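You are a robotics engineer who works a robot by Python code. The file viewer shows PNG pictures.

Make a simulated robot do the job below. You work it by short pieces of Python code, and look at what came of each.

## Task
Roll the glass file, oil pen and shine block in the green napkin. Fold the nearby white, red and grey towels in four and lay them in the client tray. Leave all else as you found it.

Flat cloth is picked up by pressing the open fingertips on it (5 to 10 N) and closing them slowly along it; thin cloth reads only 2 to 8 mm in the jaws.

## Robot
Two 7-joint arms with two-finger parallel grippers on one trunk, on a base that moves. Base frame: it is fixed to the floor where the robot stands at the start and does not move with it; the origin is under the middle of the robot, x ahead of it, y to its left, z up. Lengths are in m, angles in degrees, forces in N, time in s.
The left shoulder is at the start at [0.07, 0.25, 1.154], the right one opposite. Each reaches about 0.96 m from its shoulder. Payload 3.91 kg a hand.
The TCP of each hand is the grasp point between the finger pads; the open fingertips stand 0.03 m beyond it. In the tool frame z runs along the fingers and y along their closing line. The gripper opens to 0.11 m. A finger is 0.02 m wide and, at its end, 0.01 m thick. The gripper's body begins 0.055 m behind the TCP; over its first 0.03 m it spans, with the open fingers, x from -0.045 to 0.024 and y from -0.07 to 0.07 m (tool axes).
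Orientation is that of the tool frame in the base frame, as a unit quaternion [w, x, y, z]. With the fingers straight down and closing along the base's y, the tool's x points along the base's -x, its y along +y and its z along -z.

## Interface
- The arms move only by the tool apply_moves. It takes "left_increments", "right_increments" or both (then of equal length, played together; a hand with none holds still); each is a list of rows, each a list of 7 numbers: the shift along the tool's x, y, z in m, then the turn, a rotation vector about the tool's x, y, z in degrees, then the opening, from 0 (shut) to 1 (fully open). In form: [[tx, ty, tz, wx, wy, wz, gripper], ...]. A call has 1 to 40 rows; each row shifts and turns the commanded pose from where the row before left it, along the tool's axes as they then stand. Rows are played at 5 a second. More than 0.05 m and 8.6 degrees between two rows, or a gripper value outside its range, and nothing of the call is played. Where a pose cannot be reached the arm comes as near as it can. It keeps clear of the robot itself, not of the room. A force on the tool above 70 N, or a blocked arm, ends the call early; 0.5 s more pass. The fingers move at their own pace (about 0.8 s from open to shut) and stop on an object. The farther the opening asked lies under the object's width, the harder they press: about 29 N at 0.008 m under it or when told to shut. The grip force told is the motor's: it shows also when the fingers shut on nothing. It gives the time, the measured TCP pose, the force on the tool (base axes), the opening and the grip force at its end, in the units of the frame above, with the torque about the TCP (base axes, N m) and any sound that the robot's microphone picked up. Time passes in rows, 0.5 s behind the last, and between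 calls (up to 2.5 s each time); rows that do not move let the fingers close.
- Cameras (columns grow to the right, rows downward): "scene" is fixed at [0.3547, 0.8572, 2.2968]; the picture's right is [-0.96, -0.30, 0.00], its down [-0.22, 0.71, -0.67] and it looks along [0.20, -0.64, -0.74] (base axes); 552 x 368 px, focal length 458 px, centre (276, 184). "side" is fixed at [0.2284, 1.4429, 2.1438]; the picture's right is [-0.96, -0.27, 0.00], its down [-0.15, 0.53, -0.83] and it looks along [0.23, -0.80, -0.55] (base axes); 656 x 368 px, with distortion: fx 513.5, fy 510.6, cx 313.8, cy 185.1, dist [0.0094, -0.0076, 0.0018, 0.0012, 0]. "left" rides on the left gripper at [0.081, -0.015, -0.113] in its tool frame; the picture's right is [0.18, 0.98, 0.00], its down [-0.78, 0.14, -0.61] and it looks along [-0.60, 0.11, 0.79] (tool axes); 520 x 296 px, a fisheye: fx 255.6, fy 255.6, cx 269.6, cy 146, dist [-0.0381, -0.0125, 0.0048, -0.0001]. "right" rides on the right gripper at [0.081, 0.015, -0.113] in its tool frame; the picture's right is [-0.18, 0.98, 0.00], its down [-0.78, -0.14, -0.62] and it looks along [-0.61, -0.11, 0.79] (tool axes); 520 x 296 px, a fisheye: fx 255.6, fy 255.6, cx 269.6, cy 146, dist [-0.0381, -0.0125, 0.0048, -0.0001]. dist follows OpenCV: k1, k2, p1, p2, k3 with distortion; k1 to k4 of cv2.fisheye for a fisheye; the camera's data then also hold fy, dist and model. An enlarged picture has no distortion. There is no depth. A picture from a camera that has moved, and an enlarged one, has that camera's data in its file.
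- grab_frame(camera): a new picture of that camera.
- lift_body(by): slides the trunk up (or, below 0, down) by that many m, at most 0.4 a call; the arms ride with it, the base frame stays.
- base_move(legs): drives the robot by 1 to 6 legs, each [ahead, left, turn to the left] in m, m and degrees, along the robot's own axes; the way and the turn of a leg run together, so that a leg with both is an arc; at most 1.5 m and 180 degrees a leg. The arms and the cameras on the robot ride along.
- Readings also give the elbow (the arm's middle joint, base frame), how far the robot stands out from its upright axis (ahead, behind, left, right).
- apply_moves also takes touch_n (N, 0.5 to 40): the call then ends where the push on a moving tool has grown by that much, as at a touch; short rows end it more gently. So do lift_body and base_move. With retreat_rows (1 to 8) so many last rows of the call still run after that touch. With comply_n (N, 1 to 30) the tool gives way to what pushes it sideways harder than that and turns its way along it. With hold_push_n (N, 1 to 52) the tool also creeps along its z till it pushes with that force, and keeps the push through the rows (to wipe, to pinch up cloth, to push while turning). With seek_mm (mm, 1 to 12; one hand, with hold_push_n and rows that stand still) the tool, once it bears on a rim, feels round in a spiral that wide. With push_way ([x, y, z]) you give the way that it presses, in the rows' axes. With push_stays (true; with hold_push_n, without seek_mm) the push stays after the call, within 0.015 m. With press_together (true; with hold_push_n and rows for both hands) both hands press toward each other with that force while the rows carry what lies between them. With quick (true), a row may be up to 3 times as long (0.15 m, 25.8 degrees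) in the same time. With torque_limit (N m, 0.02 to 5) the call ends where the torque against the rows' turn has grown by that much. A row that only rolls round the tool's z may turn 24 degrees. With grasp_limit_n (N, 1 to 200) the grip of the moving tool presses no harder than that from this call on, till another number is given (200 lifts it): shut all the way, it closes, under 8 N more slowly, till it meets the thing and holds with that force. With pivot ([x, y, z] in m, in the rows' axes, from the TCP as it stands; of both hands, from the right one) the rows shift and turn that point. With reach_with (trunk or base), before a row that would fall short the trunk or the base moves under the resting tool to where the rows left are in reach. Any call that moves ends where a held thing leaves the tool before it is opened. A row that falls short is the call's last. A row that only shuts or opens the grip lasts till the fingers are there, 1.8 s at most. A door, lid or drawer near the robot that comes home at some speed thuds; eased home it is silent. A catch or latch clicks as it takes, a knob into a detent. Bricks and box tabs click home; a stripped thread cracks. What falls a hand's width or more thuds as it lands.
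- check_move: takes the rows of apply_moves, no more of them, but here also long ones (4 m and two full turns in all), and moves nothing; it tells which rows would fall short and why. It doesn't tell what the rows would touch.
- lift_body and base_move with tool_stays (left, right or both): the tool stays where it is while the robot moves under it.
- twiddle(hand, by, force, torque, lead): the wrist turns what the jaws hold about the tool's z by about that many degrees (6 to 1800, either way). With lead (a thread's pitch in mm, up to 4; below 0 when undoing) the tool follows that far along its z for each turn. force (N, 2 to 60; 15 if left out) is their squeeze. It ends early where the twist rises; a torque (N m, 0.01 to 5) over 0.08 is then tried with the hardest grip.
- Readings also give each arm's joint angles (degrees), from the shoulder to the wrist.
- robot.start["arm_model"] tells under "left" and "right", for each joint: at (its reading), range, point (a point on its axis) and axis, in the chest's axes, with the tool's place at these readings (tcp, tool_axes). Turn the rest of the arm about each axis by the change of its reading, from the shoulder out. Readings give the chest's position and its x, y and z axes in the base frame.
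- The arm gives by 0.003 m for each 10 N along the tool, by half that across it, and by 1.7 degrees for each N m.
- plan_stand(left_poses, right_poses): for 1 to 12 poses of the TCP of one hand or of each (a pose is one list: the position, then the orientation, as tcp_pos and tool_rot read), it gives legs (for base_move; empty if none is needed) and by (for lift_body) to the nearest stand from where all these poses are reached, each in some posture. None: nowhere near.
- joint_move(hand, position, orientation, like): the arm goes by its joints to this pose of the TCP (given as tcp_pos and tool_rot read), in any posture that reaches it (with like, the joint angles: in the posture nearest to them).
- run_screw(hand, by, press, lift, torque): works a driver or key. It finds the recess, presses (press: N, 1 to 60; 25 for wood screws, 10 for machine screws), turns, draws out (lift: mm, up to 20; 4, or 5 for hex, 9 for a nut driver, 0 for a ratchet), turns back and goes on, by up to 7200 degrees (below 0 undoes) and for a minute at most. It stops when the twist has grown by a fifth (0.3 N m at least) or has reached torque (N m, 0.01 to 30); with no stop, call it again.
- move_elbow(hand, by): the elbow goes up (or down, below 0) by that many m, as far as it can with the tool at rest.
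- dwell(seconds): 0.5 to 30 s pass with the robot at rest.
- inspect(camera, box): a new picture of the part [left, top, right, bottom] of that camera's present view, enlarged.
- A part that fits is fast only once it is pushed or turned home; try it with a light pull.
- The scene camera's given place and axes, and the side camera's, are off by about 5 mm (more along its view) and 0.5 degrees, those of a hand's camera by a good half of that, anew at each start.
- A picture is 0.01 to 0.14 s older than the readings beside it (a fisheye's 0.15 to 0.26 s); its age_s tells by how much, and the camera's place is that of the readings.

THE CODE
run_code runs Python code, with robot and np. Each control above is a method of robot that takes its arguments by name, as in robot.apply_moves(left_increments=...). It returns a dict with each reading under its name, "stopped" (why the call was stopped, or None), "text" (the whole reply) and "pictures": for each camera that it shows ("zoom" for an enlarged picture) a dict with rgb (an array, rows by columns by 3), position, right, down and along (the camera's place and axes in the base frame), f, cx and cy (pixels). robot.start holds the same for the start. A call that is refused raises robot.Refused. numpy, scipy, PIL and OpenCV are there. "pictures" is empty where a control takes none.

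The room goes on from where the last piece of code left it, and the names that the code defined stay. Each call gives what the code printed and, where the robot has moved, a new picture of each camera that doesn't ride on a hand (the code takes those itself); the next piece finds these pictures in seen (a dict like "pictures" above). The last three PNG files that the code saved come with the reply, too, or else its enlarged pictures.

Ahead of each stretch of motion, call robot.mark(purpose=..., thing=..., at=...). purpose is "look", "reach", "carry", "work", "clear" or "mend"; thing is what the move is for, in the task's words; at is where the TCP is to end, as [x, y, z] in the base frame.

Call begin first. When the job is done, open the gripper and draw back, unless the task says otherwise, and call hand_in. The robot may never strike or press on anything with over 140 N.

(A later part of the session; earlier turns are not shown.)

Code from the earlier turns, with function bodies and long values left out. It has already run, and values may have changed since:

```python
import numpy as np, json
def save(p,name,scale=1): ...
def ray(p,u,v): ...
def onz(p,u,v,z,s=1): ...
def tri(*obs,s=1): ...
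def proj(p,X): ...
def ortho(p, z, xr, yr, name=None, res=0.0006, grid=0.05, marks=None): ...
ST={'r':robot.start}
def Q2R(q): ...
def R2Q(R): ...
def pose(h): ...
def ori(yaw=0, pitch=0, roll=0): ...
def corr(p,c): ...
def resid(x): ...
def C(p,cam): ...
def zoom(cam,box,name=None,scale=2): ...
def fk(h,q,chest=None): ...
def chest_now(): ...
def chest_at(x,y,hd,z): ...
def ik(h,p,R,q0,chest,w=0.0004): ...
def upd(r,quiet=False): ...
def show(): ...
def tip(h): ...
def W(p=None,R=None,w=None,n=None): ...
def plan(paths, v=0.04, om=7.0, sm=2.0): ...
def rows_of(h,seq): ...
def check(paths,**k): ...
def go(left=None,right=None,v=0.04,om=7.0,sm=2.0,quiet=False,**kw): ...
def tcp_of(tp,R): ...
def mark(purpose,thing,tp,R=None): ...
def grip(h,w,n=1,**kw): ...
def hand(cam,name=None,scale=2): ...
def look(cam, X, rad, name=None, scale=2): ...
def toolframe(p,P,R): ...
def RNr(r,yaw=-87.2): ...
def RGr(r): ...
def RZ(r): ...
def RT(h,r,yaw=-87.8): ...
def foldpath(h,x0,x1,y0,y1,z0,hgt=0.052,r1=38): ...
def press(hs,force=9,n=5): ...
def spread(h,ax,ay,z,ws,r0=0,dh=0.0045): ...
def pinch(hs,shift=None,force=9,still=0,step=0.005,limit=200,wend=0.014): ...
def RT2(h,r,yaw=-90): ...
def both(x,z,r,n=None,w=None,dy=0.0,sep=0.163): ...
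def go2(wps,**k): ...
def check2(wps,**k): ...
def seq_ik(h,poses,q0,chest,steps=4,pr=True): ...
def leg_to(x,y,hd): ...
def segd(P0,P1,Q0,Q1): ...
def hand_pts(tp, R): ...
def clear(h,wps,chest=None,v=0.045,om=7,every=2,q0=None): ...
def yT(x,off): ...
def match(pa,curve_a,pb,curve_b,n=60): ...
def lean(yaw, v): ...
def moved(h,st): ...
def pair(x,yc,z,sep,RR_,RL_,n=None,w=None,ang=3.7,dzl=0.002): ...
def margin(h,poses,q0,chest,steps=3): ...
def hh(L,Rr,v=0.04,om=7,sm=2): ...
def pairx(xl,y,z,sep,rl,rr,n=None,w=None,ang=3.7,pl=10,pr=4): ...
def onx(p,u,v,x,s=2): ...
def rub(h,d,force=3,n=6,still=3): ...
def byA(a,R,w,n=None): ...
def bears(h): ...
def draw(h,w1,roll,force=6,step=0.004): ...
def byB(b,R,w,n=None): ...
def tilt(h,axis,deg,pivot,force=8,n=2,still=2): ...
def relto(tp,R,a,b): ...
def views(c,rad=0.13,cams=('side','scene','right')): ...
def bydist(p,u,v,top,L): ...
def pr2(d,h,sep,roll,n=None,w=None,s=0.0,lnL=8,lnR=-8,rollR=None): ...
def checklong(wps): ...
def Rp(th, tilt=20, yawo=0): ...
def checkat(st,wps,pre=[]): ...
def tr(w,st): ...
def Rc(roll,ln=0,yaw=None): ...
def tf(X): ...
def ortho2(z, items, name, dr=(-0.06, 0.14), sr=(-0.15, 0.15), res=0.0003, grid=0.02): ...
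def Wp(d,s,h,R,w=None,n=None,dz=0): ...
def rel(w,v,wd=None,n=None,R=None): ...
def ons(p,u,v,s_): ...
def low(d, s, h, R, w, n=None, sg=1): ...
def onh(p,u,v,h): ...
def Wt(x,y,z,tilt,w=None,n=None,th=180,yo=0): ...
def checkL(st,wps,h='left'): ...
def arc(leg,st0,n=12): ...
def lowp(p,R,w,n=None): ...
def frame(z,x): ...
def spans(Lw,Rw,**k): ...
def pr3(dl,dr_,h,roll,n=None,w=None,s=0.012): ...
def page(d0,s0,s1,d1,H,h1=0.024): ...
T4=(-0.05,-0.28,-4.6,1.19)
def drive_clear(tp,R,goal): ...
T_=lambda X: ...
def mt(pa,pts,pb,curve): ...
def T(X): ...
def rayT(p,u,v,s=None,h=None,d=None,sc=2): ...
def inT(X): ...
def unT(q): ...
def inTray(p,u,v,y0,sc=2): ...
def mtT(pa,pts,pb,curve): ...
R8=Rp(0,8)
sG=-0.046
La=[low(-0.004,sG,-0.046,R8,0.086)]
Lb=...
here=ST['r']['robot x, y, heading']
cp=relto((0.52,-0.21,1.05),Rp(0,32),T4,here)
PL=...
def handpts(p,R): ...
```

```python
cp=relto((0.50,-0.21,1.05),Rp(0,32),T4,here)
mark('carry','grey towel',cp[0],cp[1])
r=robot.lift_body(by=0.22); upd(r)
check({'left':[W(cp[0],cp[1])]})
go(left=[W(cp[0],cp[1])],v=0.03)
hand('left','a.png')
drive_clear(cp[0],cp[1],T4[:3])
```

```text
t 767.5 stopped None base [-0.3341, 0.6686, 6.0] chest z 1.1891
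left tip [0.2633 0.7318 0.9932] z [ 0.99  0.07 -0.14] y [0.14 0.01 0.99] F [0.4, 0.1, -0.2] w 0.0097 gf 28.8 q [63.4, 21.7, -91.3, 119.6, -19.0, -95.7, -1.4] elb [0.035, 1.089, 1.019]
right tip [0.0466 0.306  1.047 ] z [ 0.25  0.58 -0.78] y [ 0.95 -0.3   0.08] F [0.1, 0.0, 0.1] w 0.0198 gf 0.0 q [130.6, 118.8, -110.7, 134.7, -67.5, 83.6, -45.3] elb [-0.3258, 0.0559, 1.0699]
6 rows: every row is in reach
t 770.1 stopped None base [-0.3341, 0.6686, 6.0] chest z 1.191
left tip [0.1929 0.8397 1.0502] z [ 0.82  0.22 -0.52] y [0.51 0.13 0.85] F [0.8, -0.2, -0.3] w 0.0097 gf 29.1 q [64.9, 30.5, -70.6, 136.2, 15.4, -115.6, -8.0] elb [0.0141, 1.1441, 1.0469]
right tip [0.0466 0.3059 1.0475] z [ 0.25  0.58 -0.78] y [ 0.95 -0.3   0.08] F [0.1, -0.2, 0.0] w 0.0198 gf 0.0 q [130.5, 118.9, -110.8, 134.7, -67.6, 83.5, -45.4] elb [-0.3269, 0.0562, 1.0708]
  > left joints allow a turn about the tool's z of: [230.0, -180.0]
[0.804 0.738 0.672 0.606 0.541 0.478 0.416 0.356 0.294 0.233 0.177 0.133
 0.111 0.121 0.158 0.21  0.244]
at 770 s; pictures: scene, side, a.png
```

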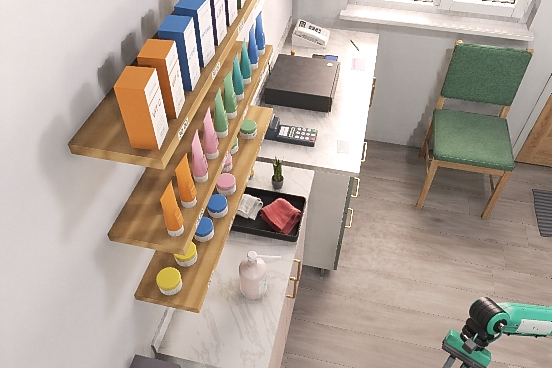

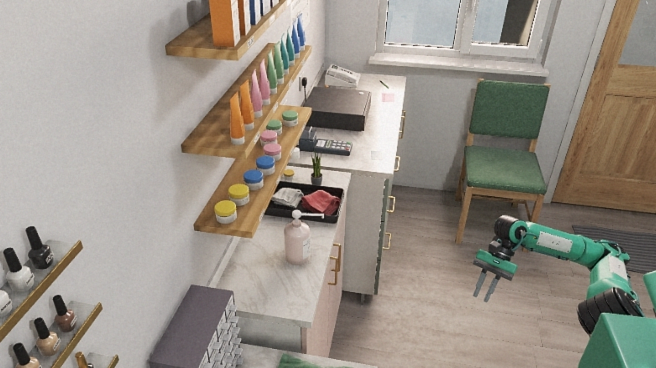

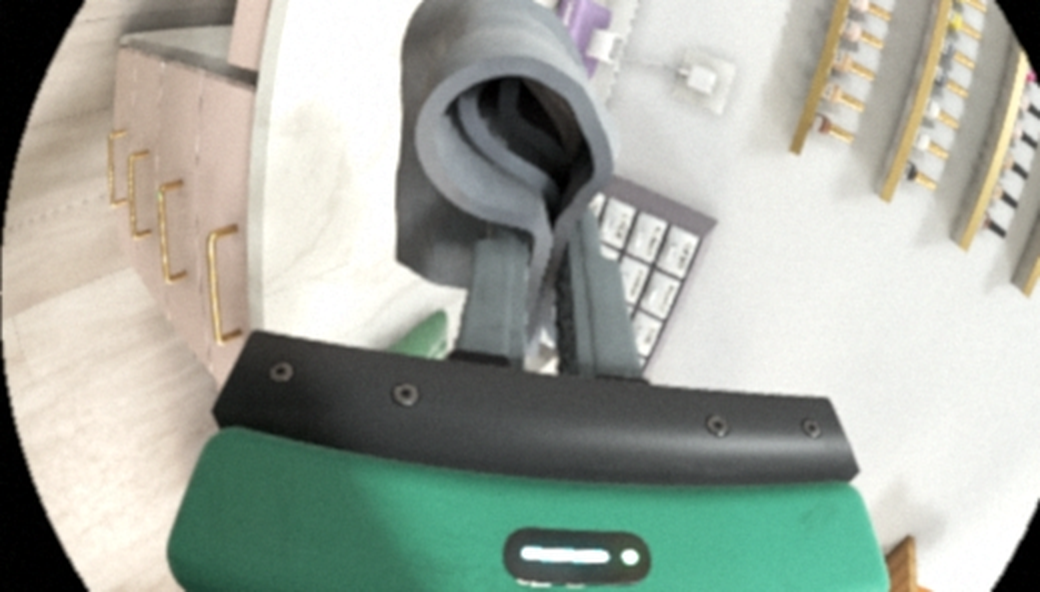

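```python
mark('carry','grey towel',np.array([0.50,-0.21,1.05]),Rp(0,32))
lg=leg_to(*T4[:3]); print(lg)
r=robot.base_move(legs=[lg]); upd(r)
here=ST['r']['robot x, y, heading']
```

```text
[0.27287874113884675, -0.9533590758253971, -10.6]
t 776.0 stopped None base [-0.049, -0.2775, -4.3] chest z 1.1907
left tip [ 0.4987 -0.2054  1.0505] z [ 0.85  0.06 -0.53] y [0.53 0.03 0.85] F [0.5, -0.2, -0.1] w 0.0097 gf 29.2 q [64.9, 30.6, -70.3, 136.3, 15.8, -115.3, -8.1] elb [0.378, 0.1282, 1.047]
right tip [ 0.2579 -0.7033  1.0474] z [ 0.35  0.52 -0.78] y [ 0.88 -0.47  0.08] F [0.1, -0.2, 0.0] w 0.0198 gf 0.0 q [130.5, 118.9, -110.8, 134.6, -67.6, 83.5, -45.5] elb [-0.1539, -0.8809, 1.0711]
at 776 s; pictures: scene, side
```

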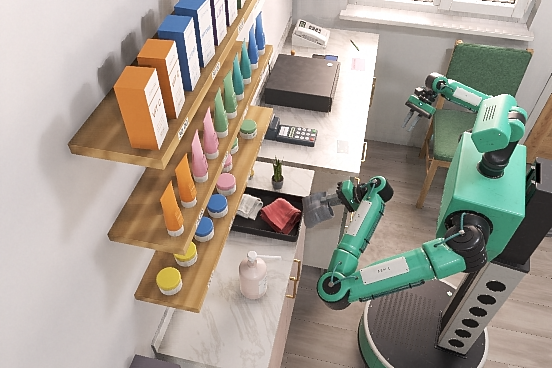

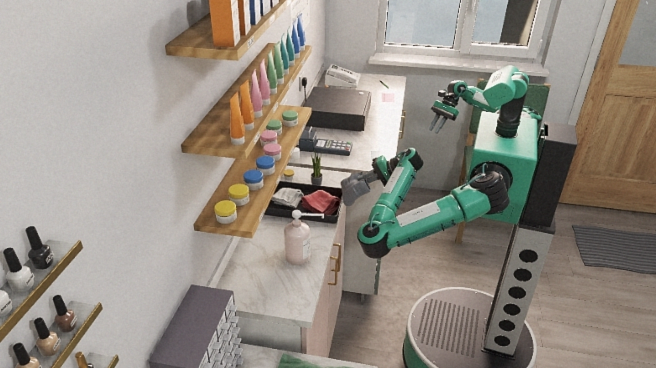

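```python
VT=views(tip('left')+np.array([0.02,0.01,-0.03]),0.10,cams=('side','scene'))
for c in VT: print(c,np.round(np.array(proj(VT[c],np.array([tip('left')])))*2))
```

```text
side [[752. 280.]]
scene [[652. 296.]]
at 776 s; pictures: a.png, b.png
```

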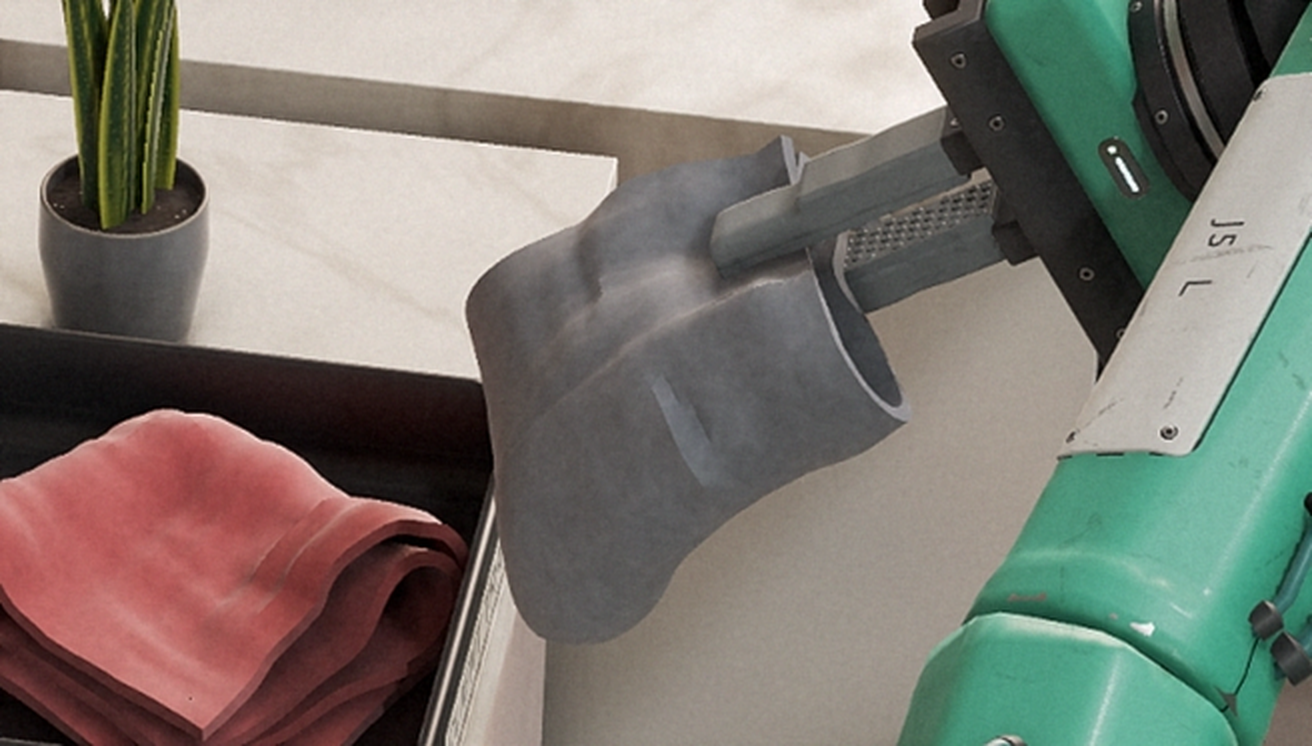

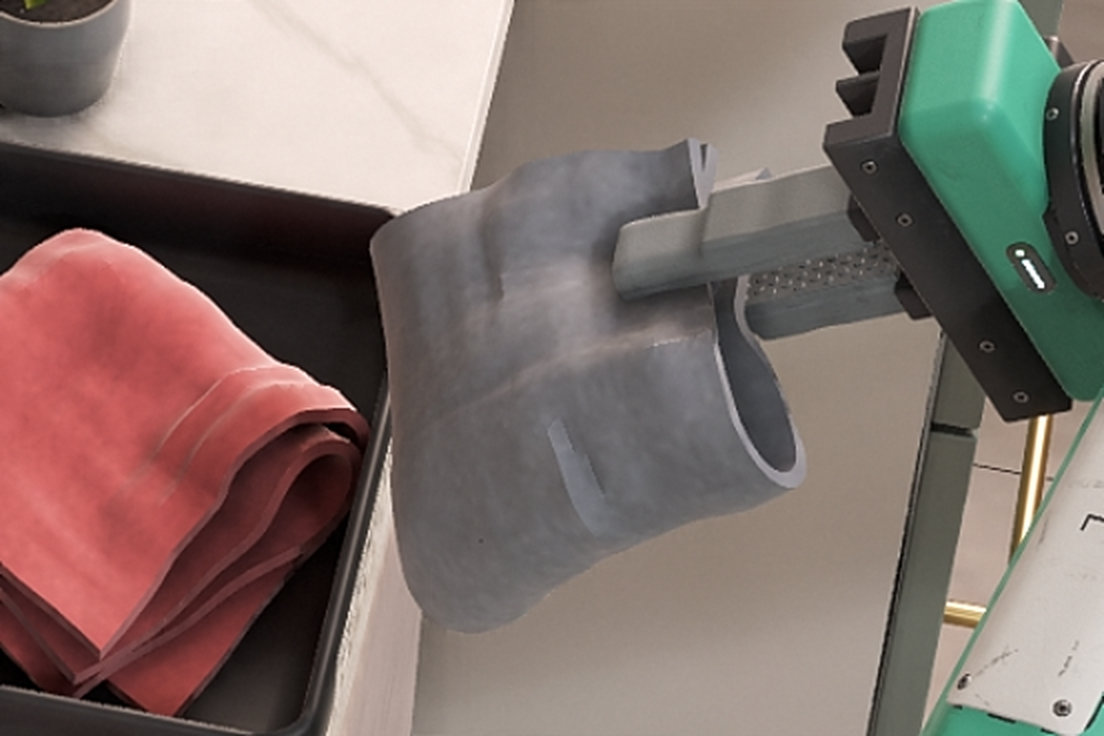

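```python
tp=tip('left')
for nm,a_,b_ in [('fingertip',(720,272),(620,295)),('near loop',(908,412),(803,478)),('near open',(783,138),(690,140)),('far open',(470,300),(373,243)),('far loop',(575,642),(465,632)),('far loop side',(665,585),(545,595))]:
    X,r=tri((VT['side'],*a_),(VT['scene'],*b_),s=2); print(nm,np.round(X-tp,3),r)
hand('left','a.png')
```

```text
fingertip [0.008 0.007 0.006] [0.0, 0.0]
near loop [-0.051  0.048 -0.001] [0.0002, 0.0002]
near open [ 0.    -0.038  0.022] [0.0001, 0.0001]
far open [ 0.084 -0.032 -0.042] [0.0001, 0.0001]
far loop [ 0.032  0.061 -0.083] [0.0001, 0.0001]
far loop side [ 0.01   0.059 -0.062] [0.0013, 0.0013]
at 776 s; pictures: a.png
```

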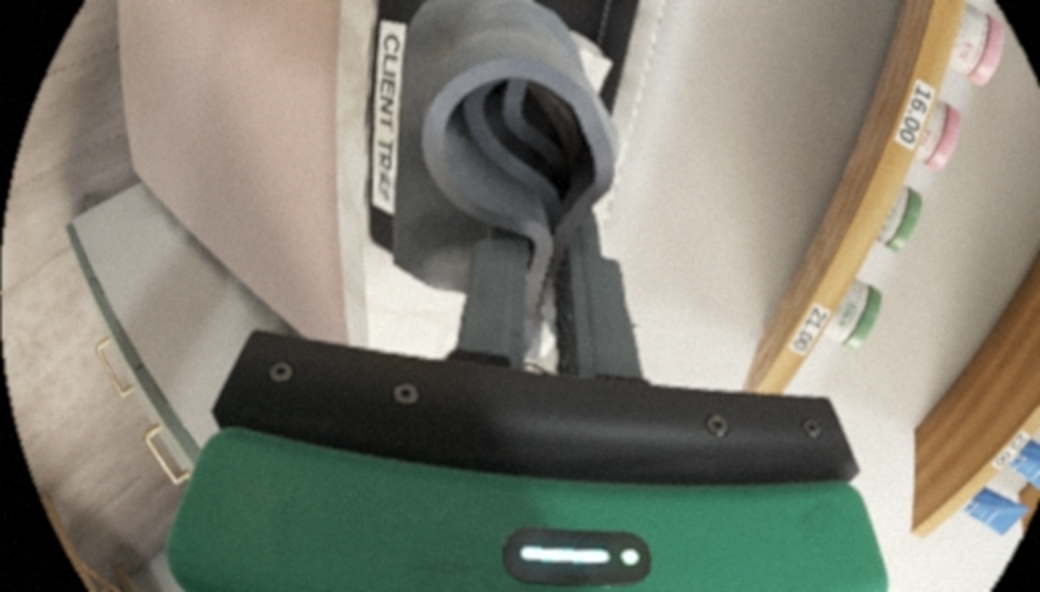

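```python
P1=[W(np.array([0.66,-0.2,1.045]),Rp(0,29)),W(np.array([0.76,-0.192,1.015]),Rp(0,26)),W(np.array([0.802,-0.189,0.982]),Rp(0,26))]
P2=[W(np.array([0.797,-0.19,0.966]),Rp(0,29)),W(np.array([0.785,-0.191,0.948]),Rp(0,37)),W(np.array([0.772,-0.192,0.932]),Rp(0,45)),W(np.array([0.762,-0.192,0.921]),Rp(0,51))]
check({'left':P1+P2})
for w in P1+P2:
    P=handpts(w['p'],w['R']); u=P[P[:,0]>0.72]
    print(w['p'],u[:,2].max().round(3) if len(u) else None,P[P[:,2].argmin()].round(3))
mark('carry','grey towel',P2[-1]['p'],P2[-1]['R'])
go(left=P1,v=0.025)
VT=views(np.array([0.78,-0.19,0.93]),0.13,cams=('side','scene','left'))
```

```text
14 rows: every row is in reach
[ 0.66  -0.2    1.045] None [ 0.555 -0.252  1.025]
[ 0.76  -0.192  1.015] None [ 0.656 -0.244  0.989]
[ 0.802 -0.189  0.982] 1.082 [ 0.698 -0.241  0.956]
[ 0.797 -0.19   0.966] 1.068 [ 0.692 -0.242  0.946]
[ 0.785 -0.191  0.948] 1.055 [ 0.678 -0.243  0.943]
[ 0.772 -0.192  0.932] 1.042 [ 0.666 -0.244  0.943]
[ 0.762 -0.192  0.921] 1.031 [ 0.657 -0.244  0.943]
t 779.5 stopped None base [-0.049, -0.2775, -4.3] chest z 1.1911
left tip [ 0.8019 -0.1884  0.9816] z [ 0.89  0.06 -0.44] y [0.44 0.03 0.9 ] F [0.1, 0.1, -0.1] w 0.0096 gf 29.2 q [66.6, 26.8, -71.1, 84.9, 9.8, -67.7, -18.4] elb [0.3913, 0.1028, 1.052]
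right tip [ 0.2579 -0.7028  1.0476] z [ 0.35  0.52 -0.78] y [ 0.88 -0.47  0.08] F [0.0, -0.2, 0.0] w 0.0198 gf 0.1 q [130.5, 119.1, -110.8, 134.7, -67.6, 83.6, -45.5] elb [-0.155, -0.88, 1.071]
  > left joints allow a turn about the tool's z of: [210.0, -210.0]
at 779 s; pictures: scene, side, a.png, b.png, c.png
```

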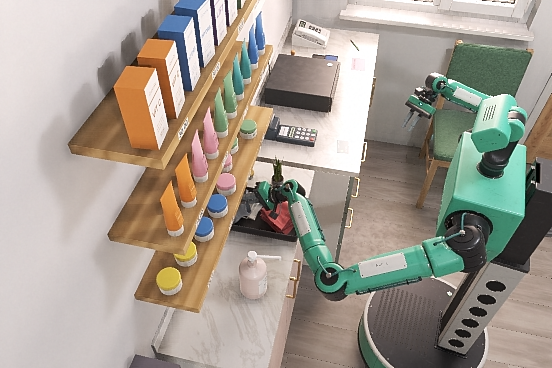

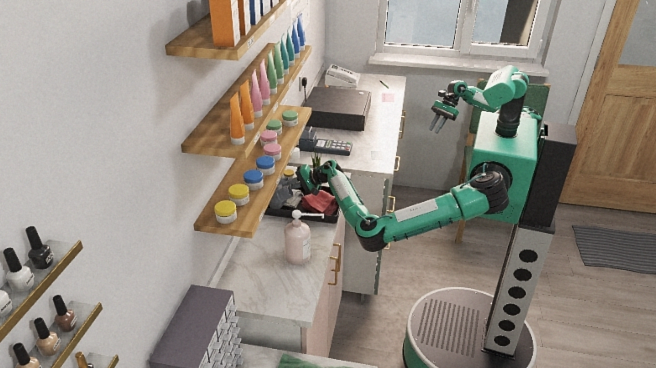

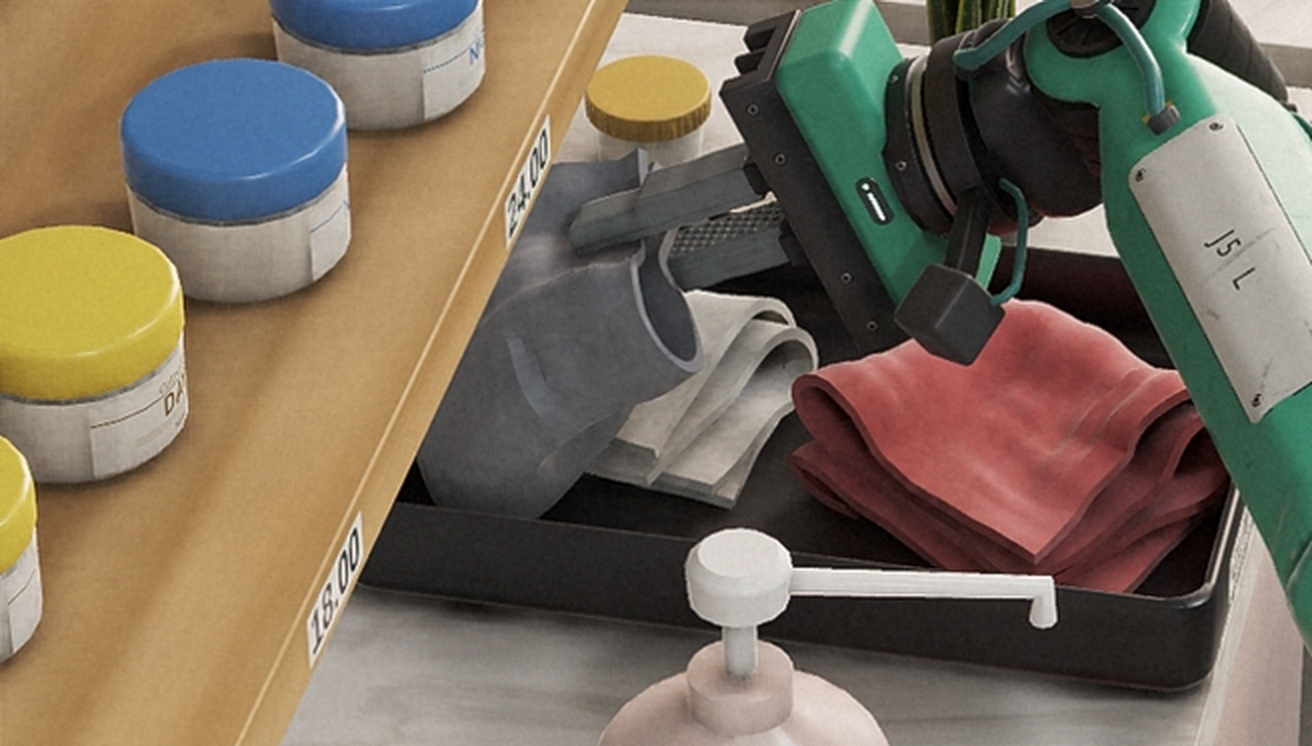

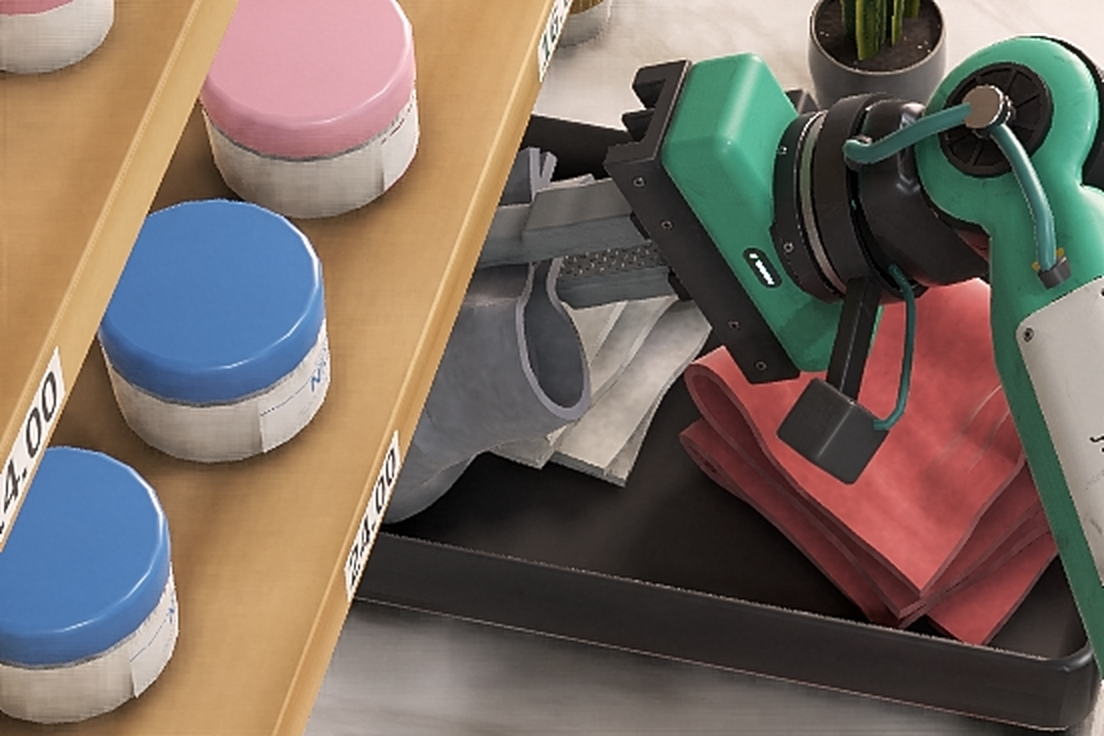

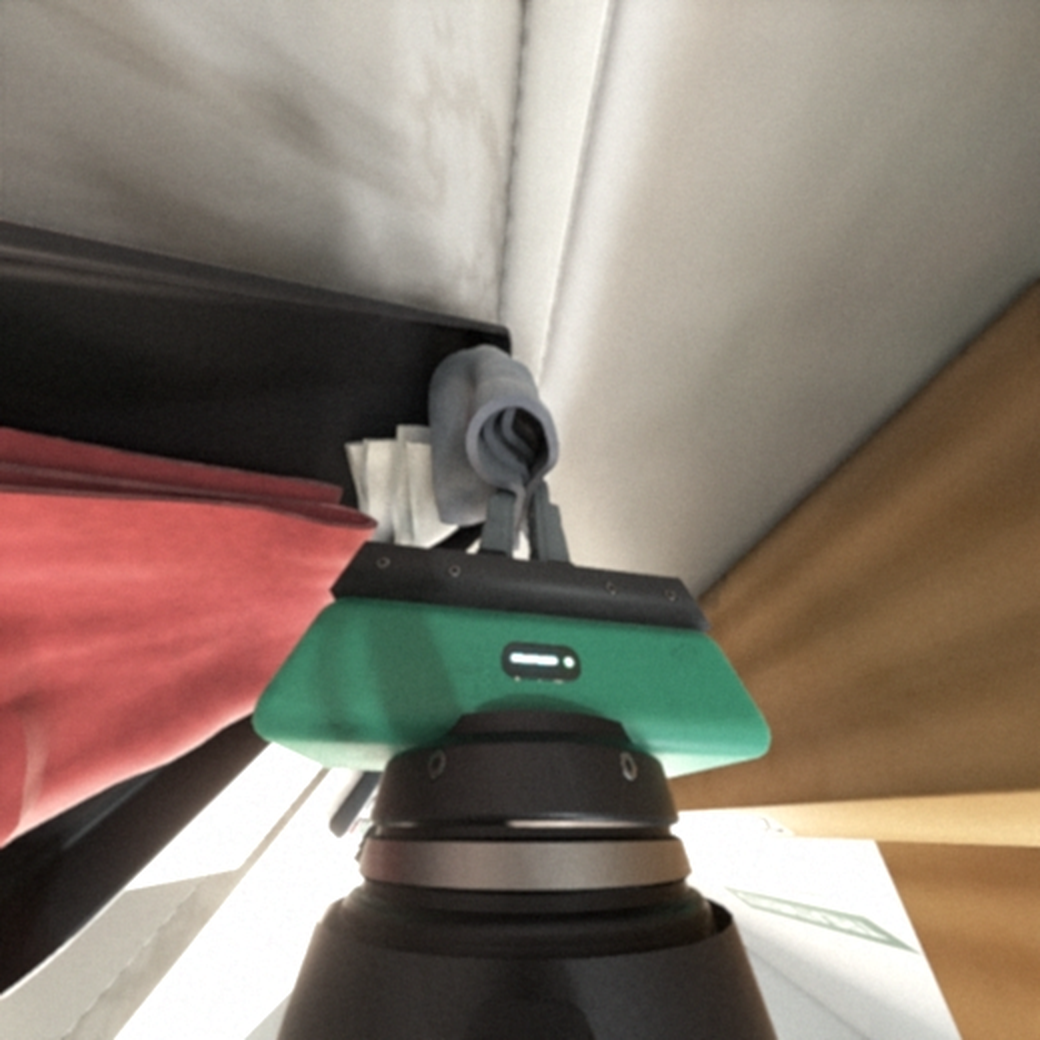

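```python
go(left=P2,v=0.01,om=4,touch_n=8)
VT=views(np.array([0.78,-0.19,0.92]),0.13,cams=('side','scene'))
hand('left','c.png')
```

```text
t 782.5 stopped None base [-0.0489, -0.2775, -4.3] chest z 1.1911
left tip [ 0.763  -0.1918  0.9231] z [ 0.64  0.04 -0.77] y [0.76 0.05 0.64] F [1.2, 0.3, 3.5] w 0.0097 gf 29.6 q [66.6, 25.2, -68.0, 81.7, 32.9, -76.6, -29.1] elb [0.3941, 0.093, 1.0518]
right tip [ 0.2578 -0.703   1.0476] z [ 0.35  0.52 -0.78] y [ 0.88 -0.47  0.08] F [0.0, -0.2, 0.0] w 0.0198 gf 0.0 q [130.5, 119.0, -110.8, 134.7, -67.7, 83.5, -45.5] elb [-0.1551, -0.8812, 1.0709]
  > left joints allow a turn about the tool's z of: [170.0, -250.0]
at 783 s; pictures: scene, side, a.png, b.png, c.png
```

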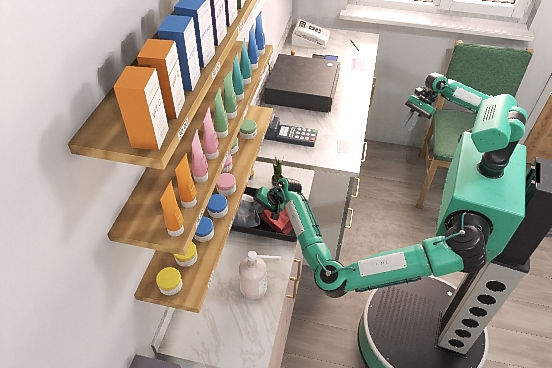

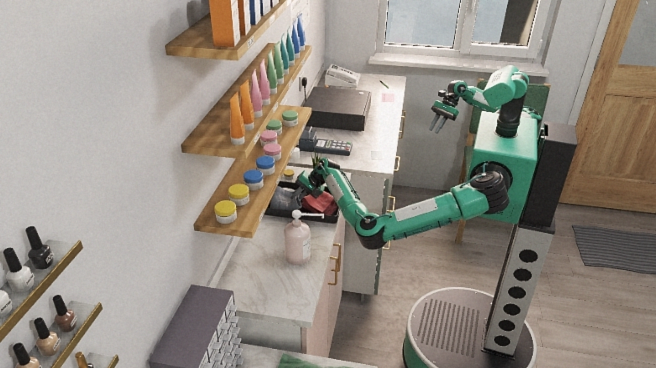

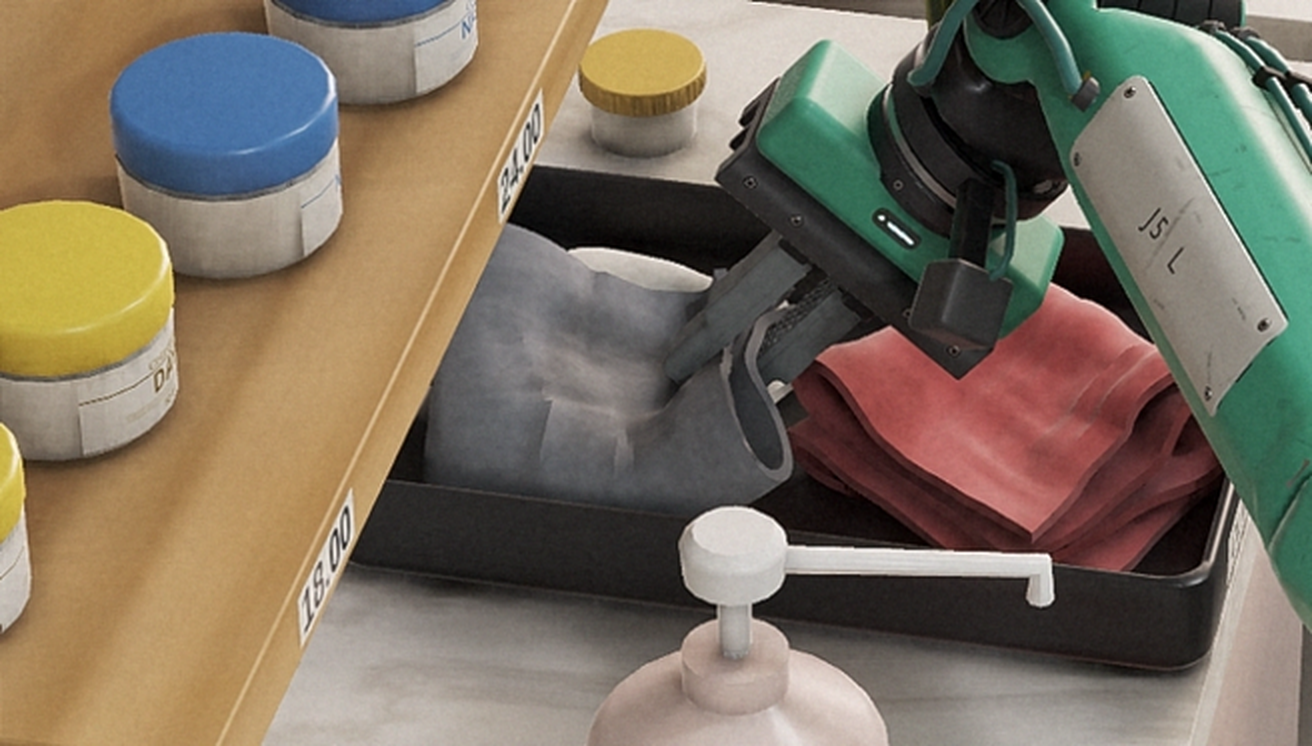

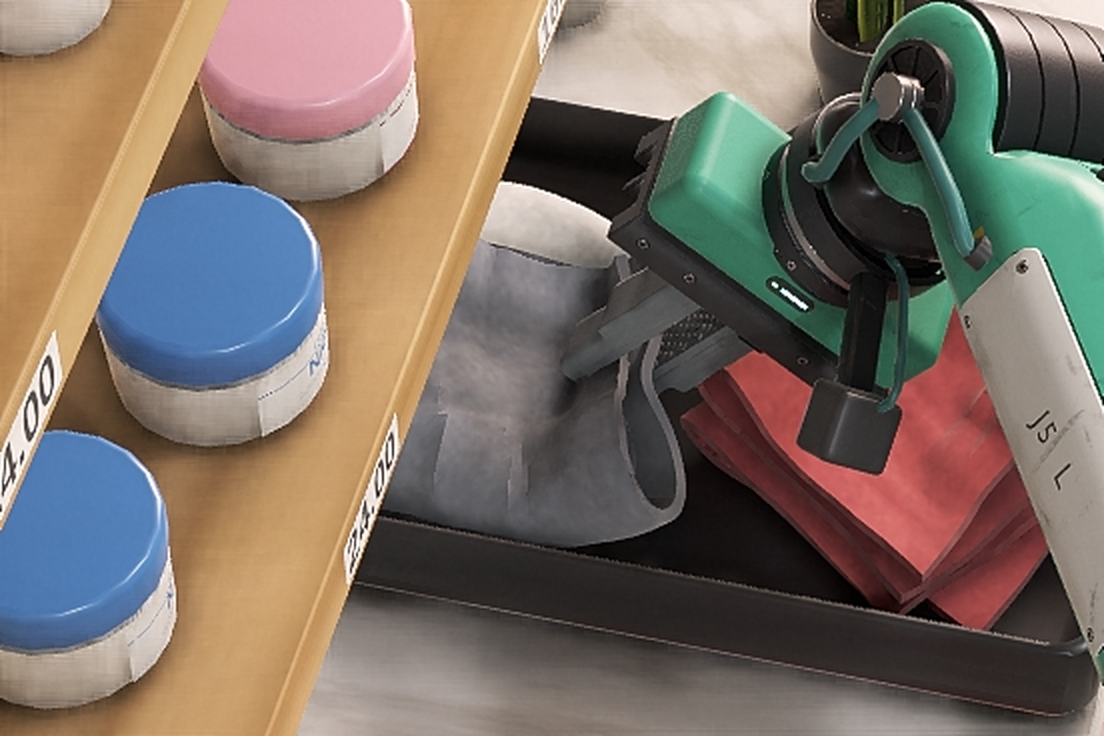

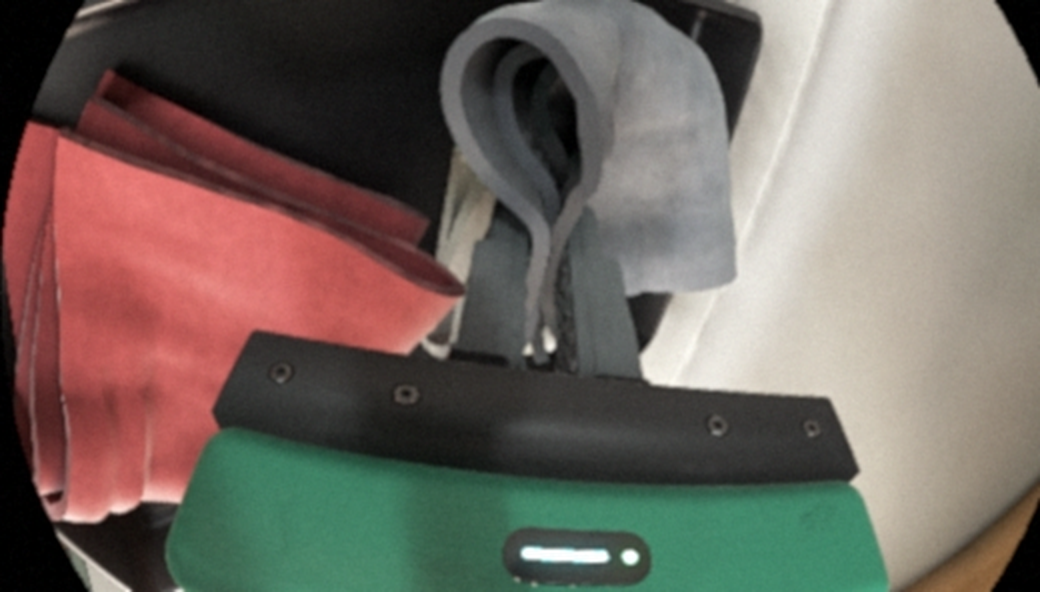

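```python
VL=views(np.array([0.83,-0.19,0.93]),0.09,cams=('left',))
for z in (0.94,0.95,0.96,0.97): print(z,onz(VT['side'],510/2,225/2,z))
print('loop',tri((VT['side'],790,470),(VT['scene'],680,508),s=2))
```

```text
0.94 [ 0.8525 -0.2404  0.94  ]
0.95 [ 0.8474 -0.2264  0.95  ]
0.96 [ 0.8422 -0.2125  0.96  ]
0.97 [ 0.837  -0.1985  0.97  ]
loop (array([ 0.7177, -0.1386,  0.9304]), [0.0003, 0.0003])
at 783 s; pictures: a.png
```

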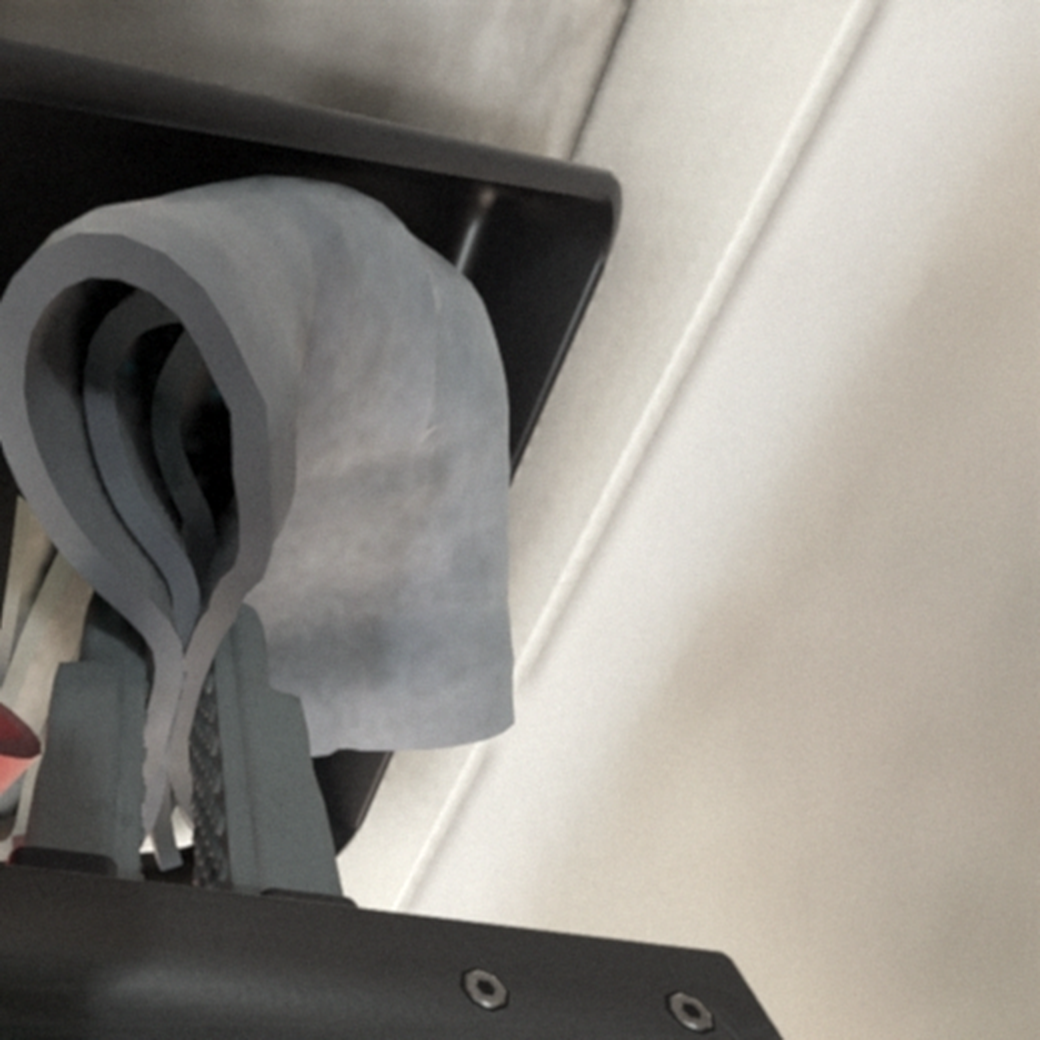

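```python
print(tri((VT['side'],508,224),(VL['left'],513,722),s=2))
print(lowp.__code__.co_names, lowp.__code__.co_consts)
Rr=pose('left')[1]; tp=tip('left')
lowpt=tp-Rr.apply([0,0.005,0]); print(tp,lowpt, lowp(lowpt,Rr,0.01)['p'])
```

```text
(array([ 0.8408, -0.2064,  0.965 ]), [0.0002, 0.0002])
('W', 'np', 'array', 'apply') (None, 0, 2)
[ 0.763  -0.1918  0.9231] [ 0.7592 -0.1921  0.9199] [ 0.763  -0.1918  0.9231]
at 783 s; pictures: none, as the robot has not moved
```

```python
Rr=Rp(0,51)
l0=lowpt+np.array([0,0,0.001])
Lw=[lowp(l0,Rr,0.026,n=3),lowp(l0+np.array([-0.018,-0.001,0.013]),Rr,0.03),lowp(l0+np.array([-0.04,-0.003,0.033]),Rr,0.03),lowp(l0+np.array([-0.06,-0.004,0.06]),Rp(0,49),0.03)]
check({'left':Lw})
mark('clear','grey towel',Lw[-1]['p'],Rr)
go(left=Lw,v=0.012)
VT=views(np.array([0.78,-0.19,0.92]),0.13,cams=('side','scene'))
VL=views(np.array([0.79,-0.19,0.92]),0.10,cams=('left',)) if False else None
hand('left','c.png')
```

```text
8 rows: every row is in reach
t 785.4 stopped None base [-0.049, -0.2775, -4.3] chest z 1.1911
left tip [ 0.7111 -0.1954  0.9893] z [ 0.64  0.05 -0.77] y [0.76 0.05 0.64] F [0.6, 0.0, 0.2] w 0.03 gf 0.1 q [70.0, 28.4, -66.9, 94.3, 35.9, -87.8, -25.4] elb [0.395, 0.1129, 1.0758]
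right tip [ 0.258  -0.703   1.0476] z [ 0.35  0.52 -0.78] y [ 0.88 -0.47  0.08] F [0.0, -0.2, 0.0] w 0.0198 gf 0.1 q [130.5, 119.0, -110.8, 134.7, -67.6, 83.6, -45.5] elb [-0.1551, -0.8812, 1.0709]
  > left joints allow a turn about the tool's z of: [170.0, -250.0]
at 785 s; pictures: scene, side, a.png, b.png, c.png
```

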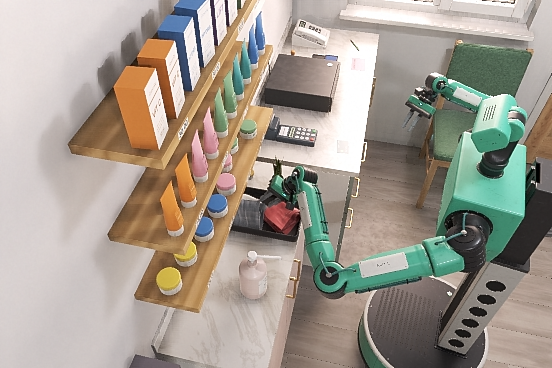

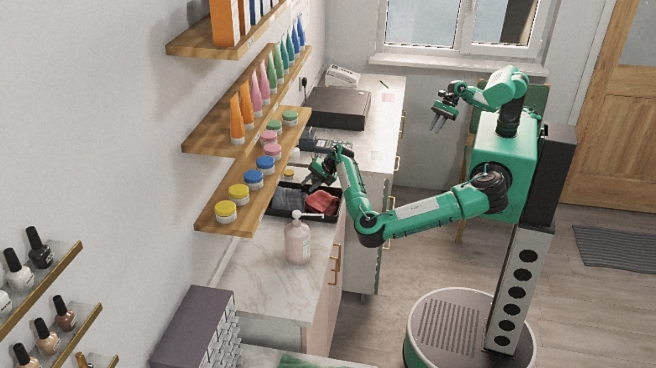

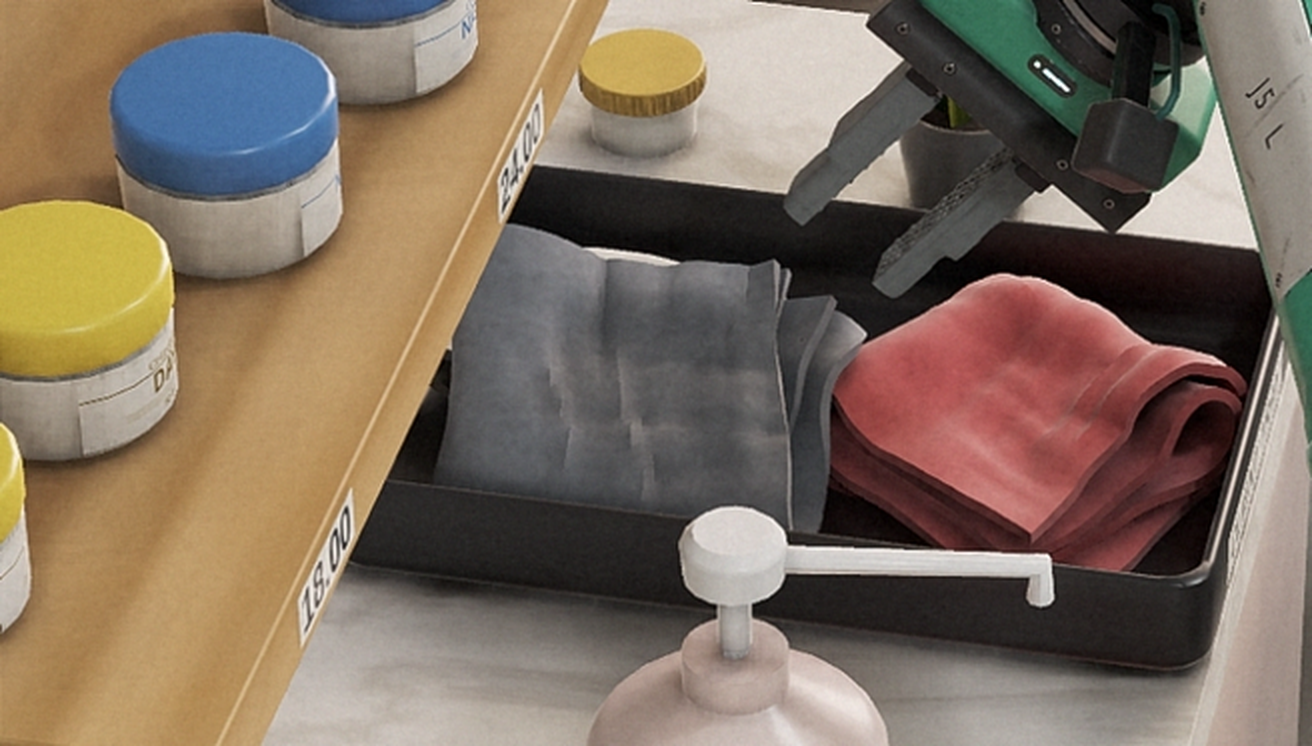

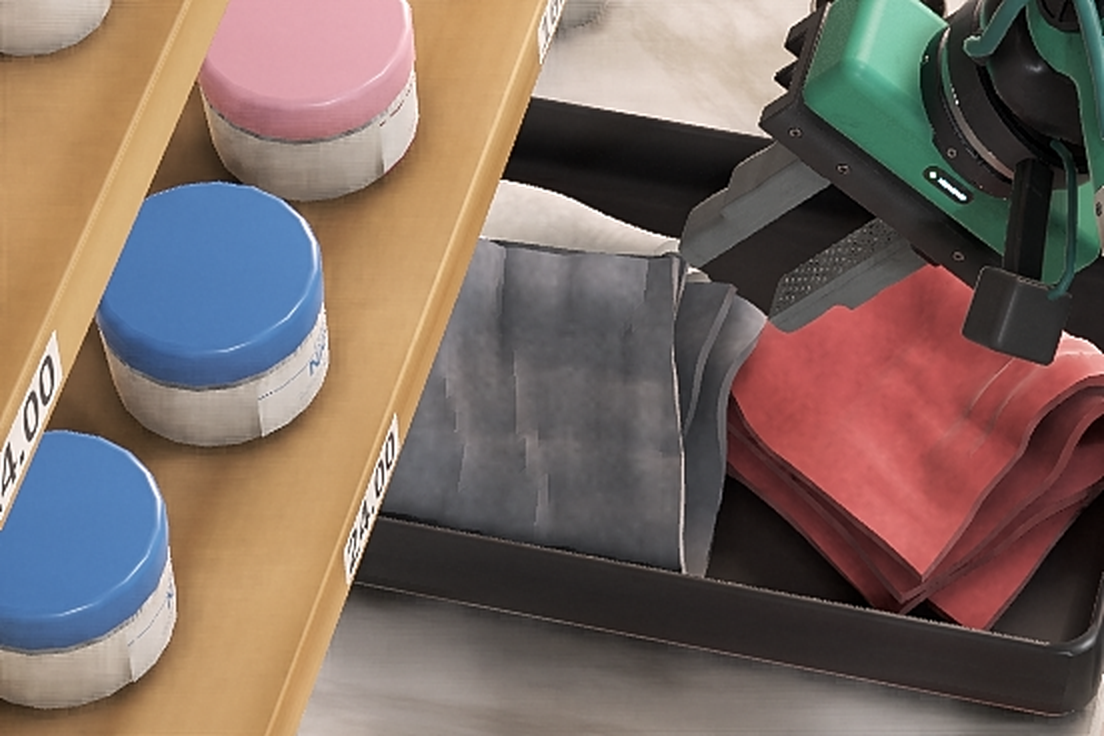

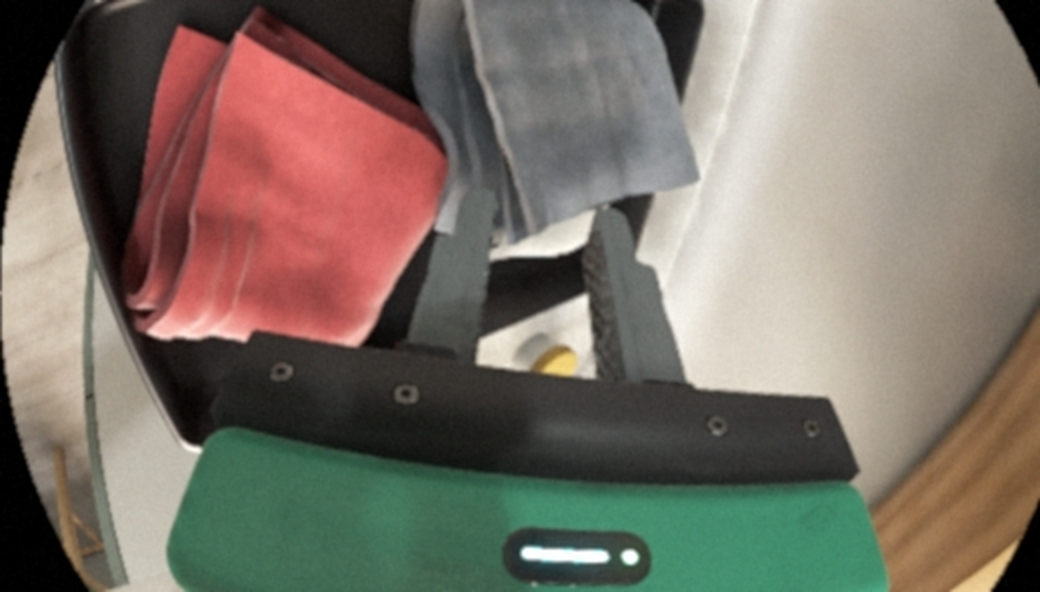

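```python
VL=views(np.array([0.78,-0.19,0.925]),0.10,cams=('left',))
for nm,a_,b_ in [('top corner',(775,261),(678,254)),('2nd',(833,297),(732,285)),('lowest',(864,335),(768,322))]:
    X,r=tri((VT['side'],*a_),(VT['scene'],*b_),s=2); print(nm,np.round(X,3),r)
```

```text
top corner [ 0.749 -0.23   0.951] [0.0008, 0.0008]
2nd [ 0.73  -0.233  0.937] [0.0, 0.0]
lowest [ 0.717 -0.23   0.925] [0.0009, 0.0009]
at 785 s; pictures: a.png
```

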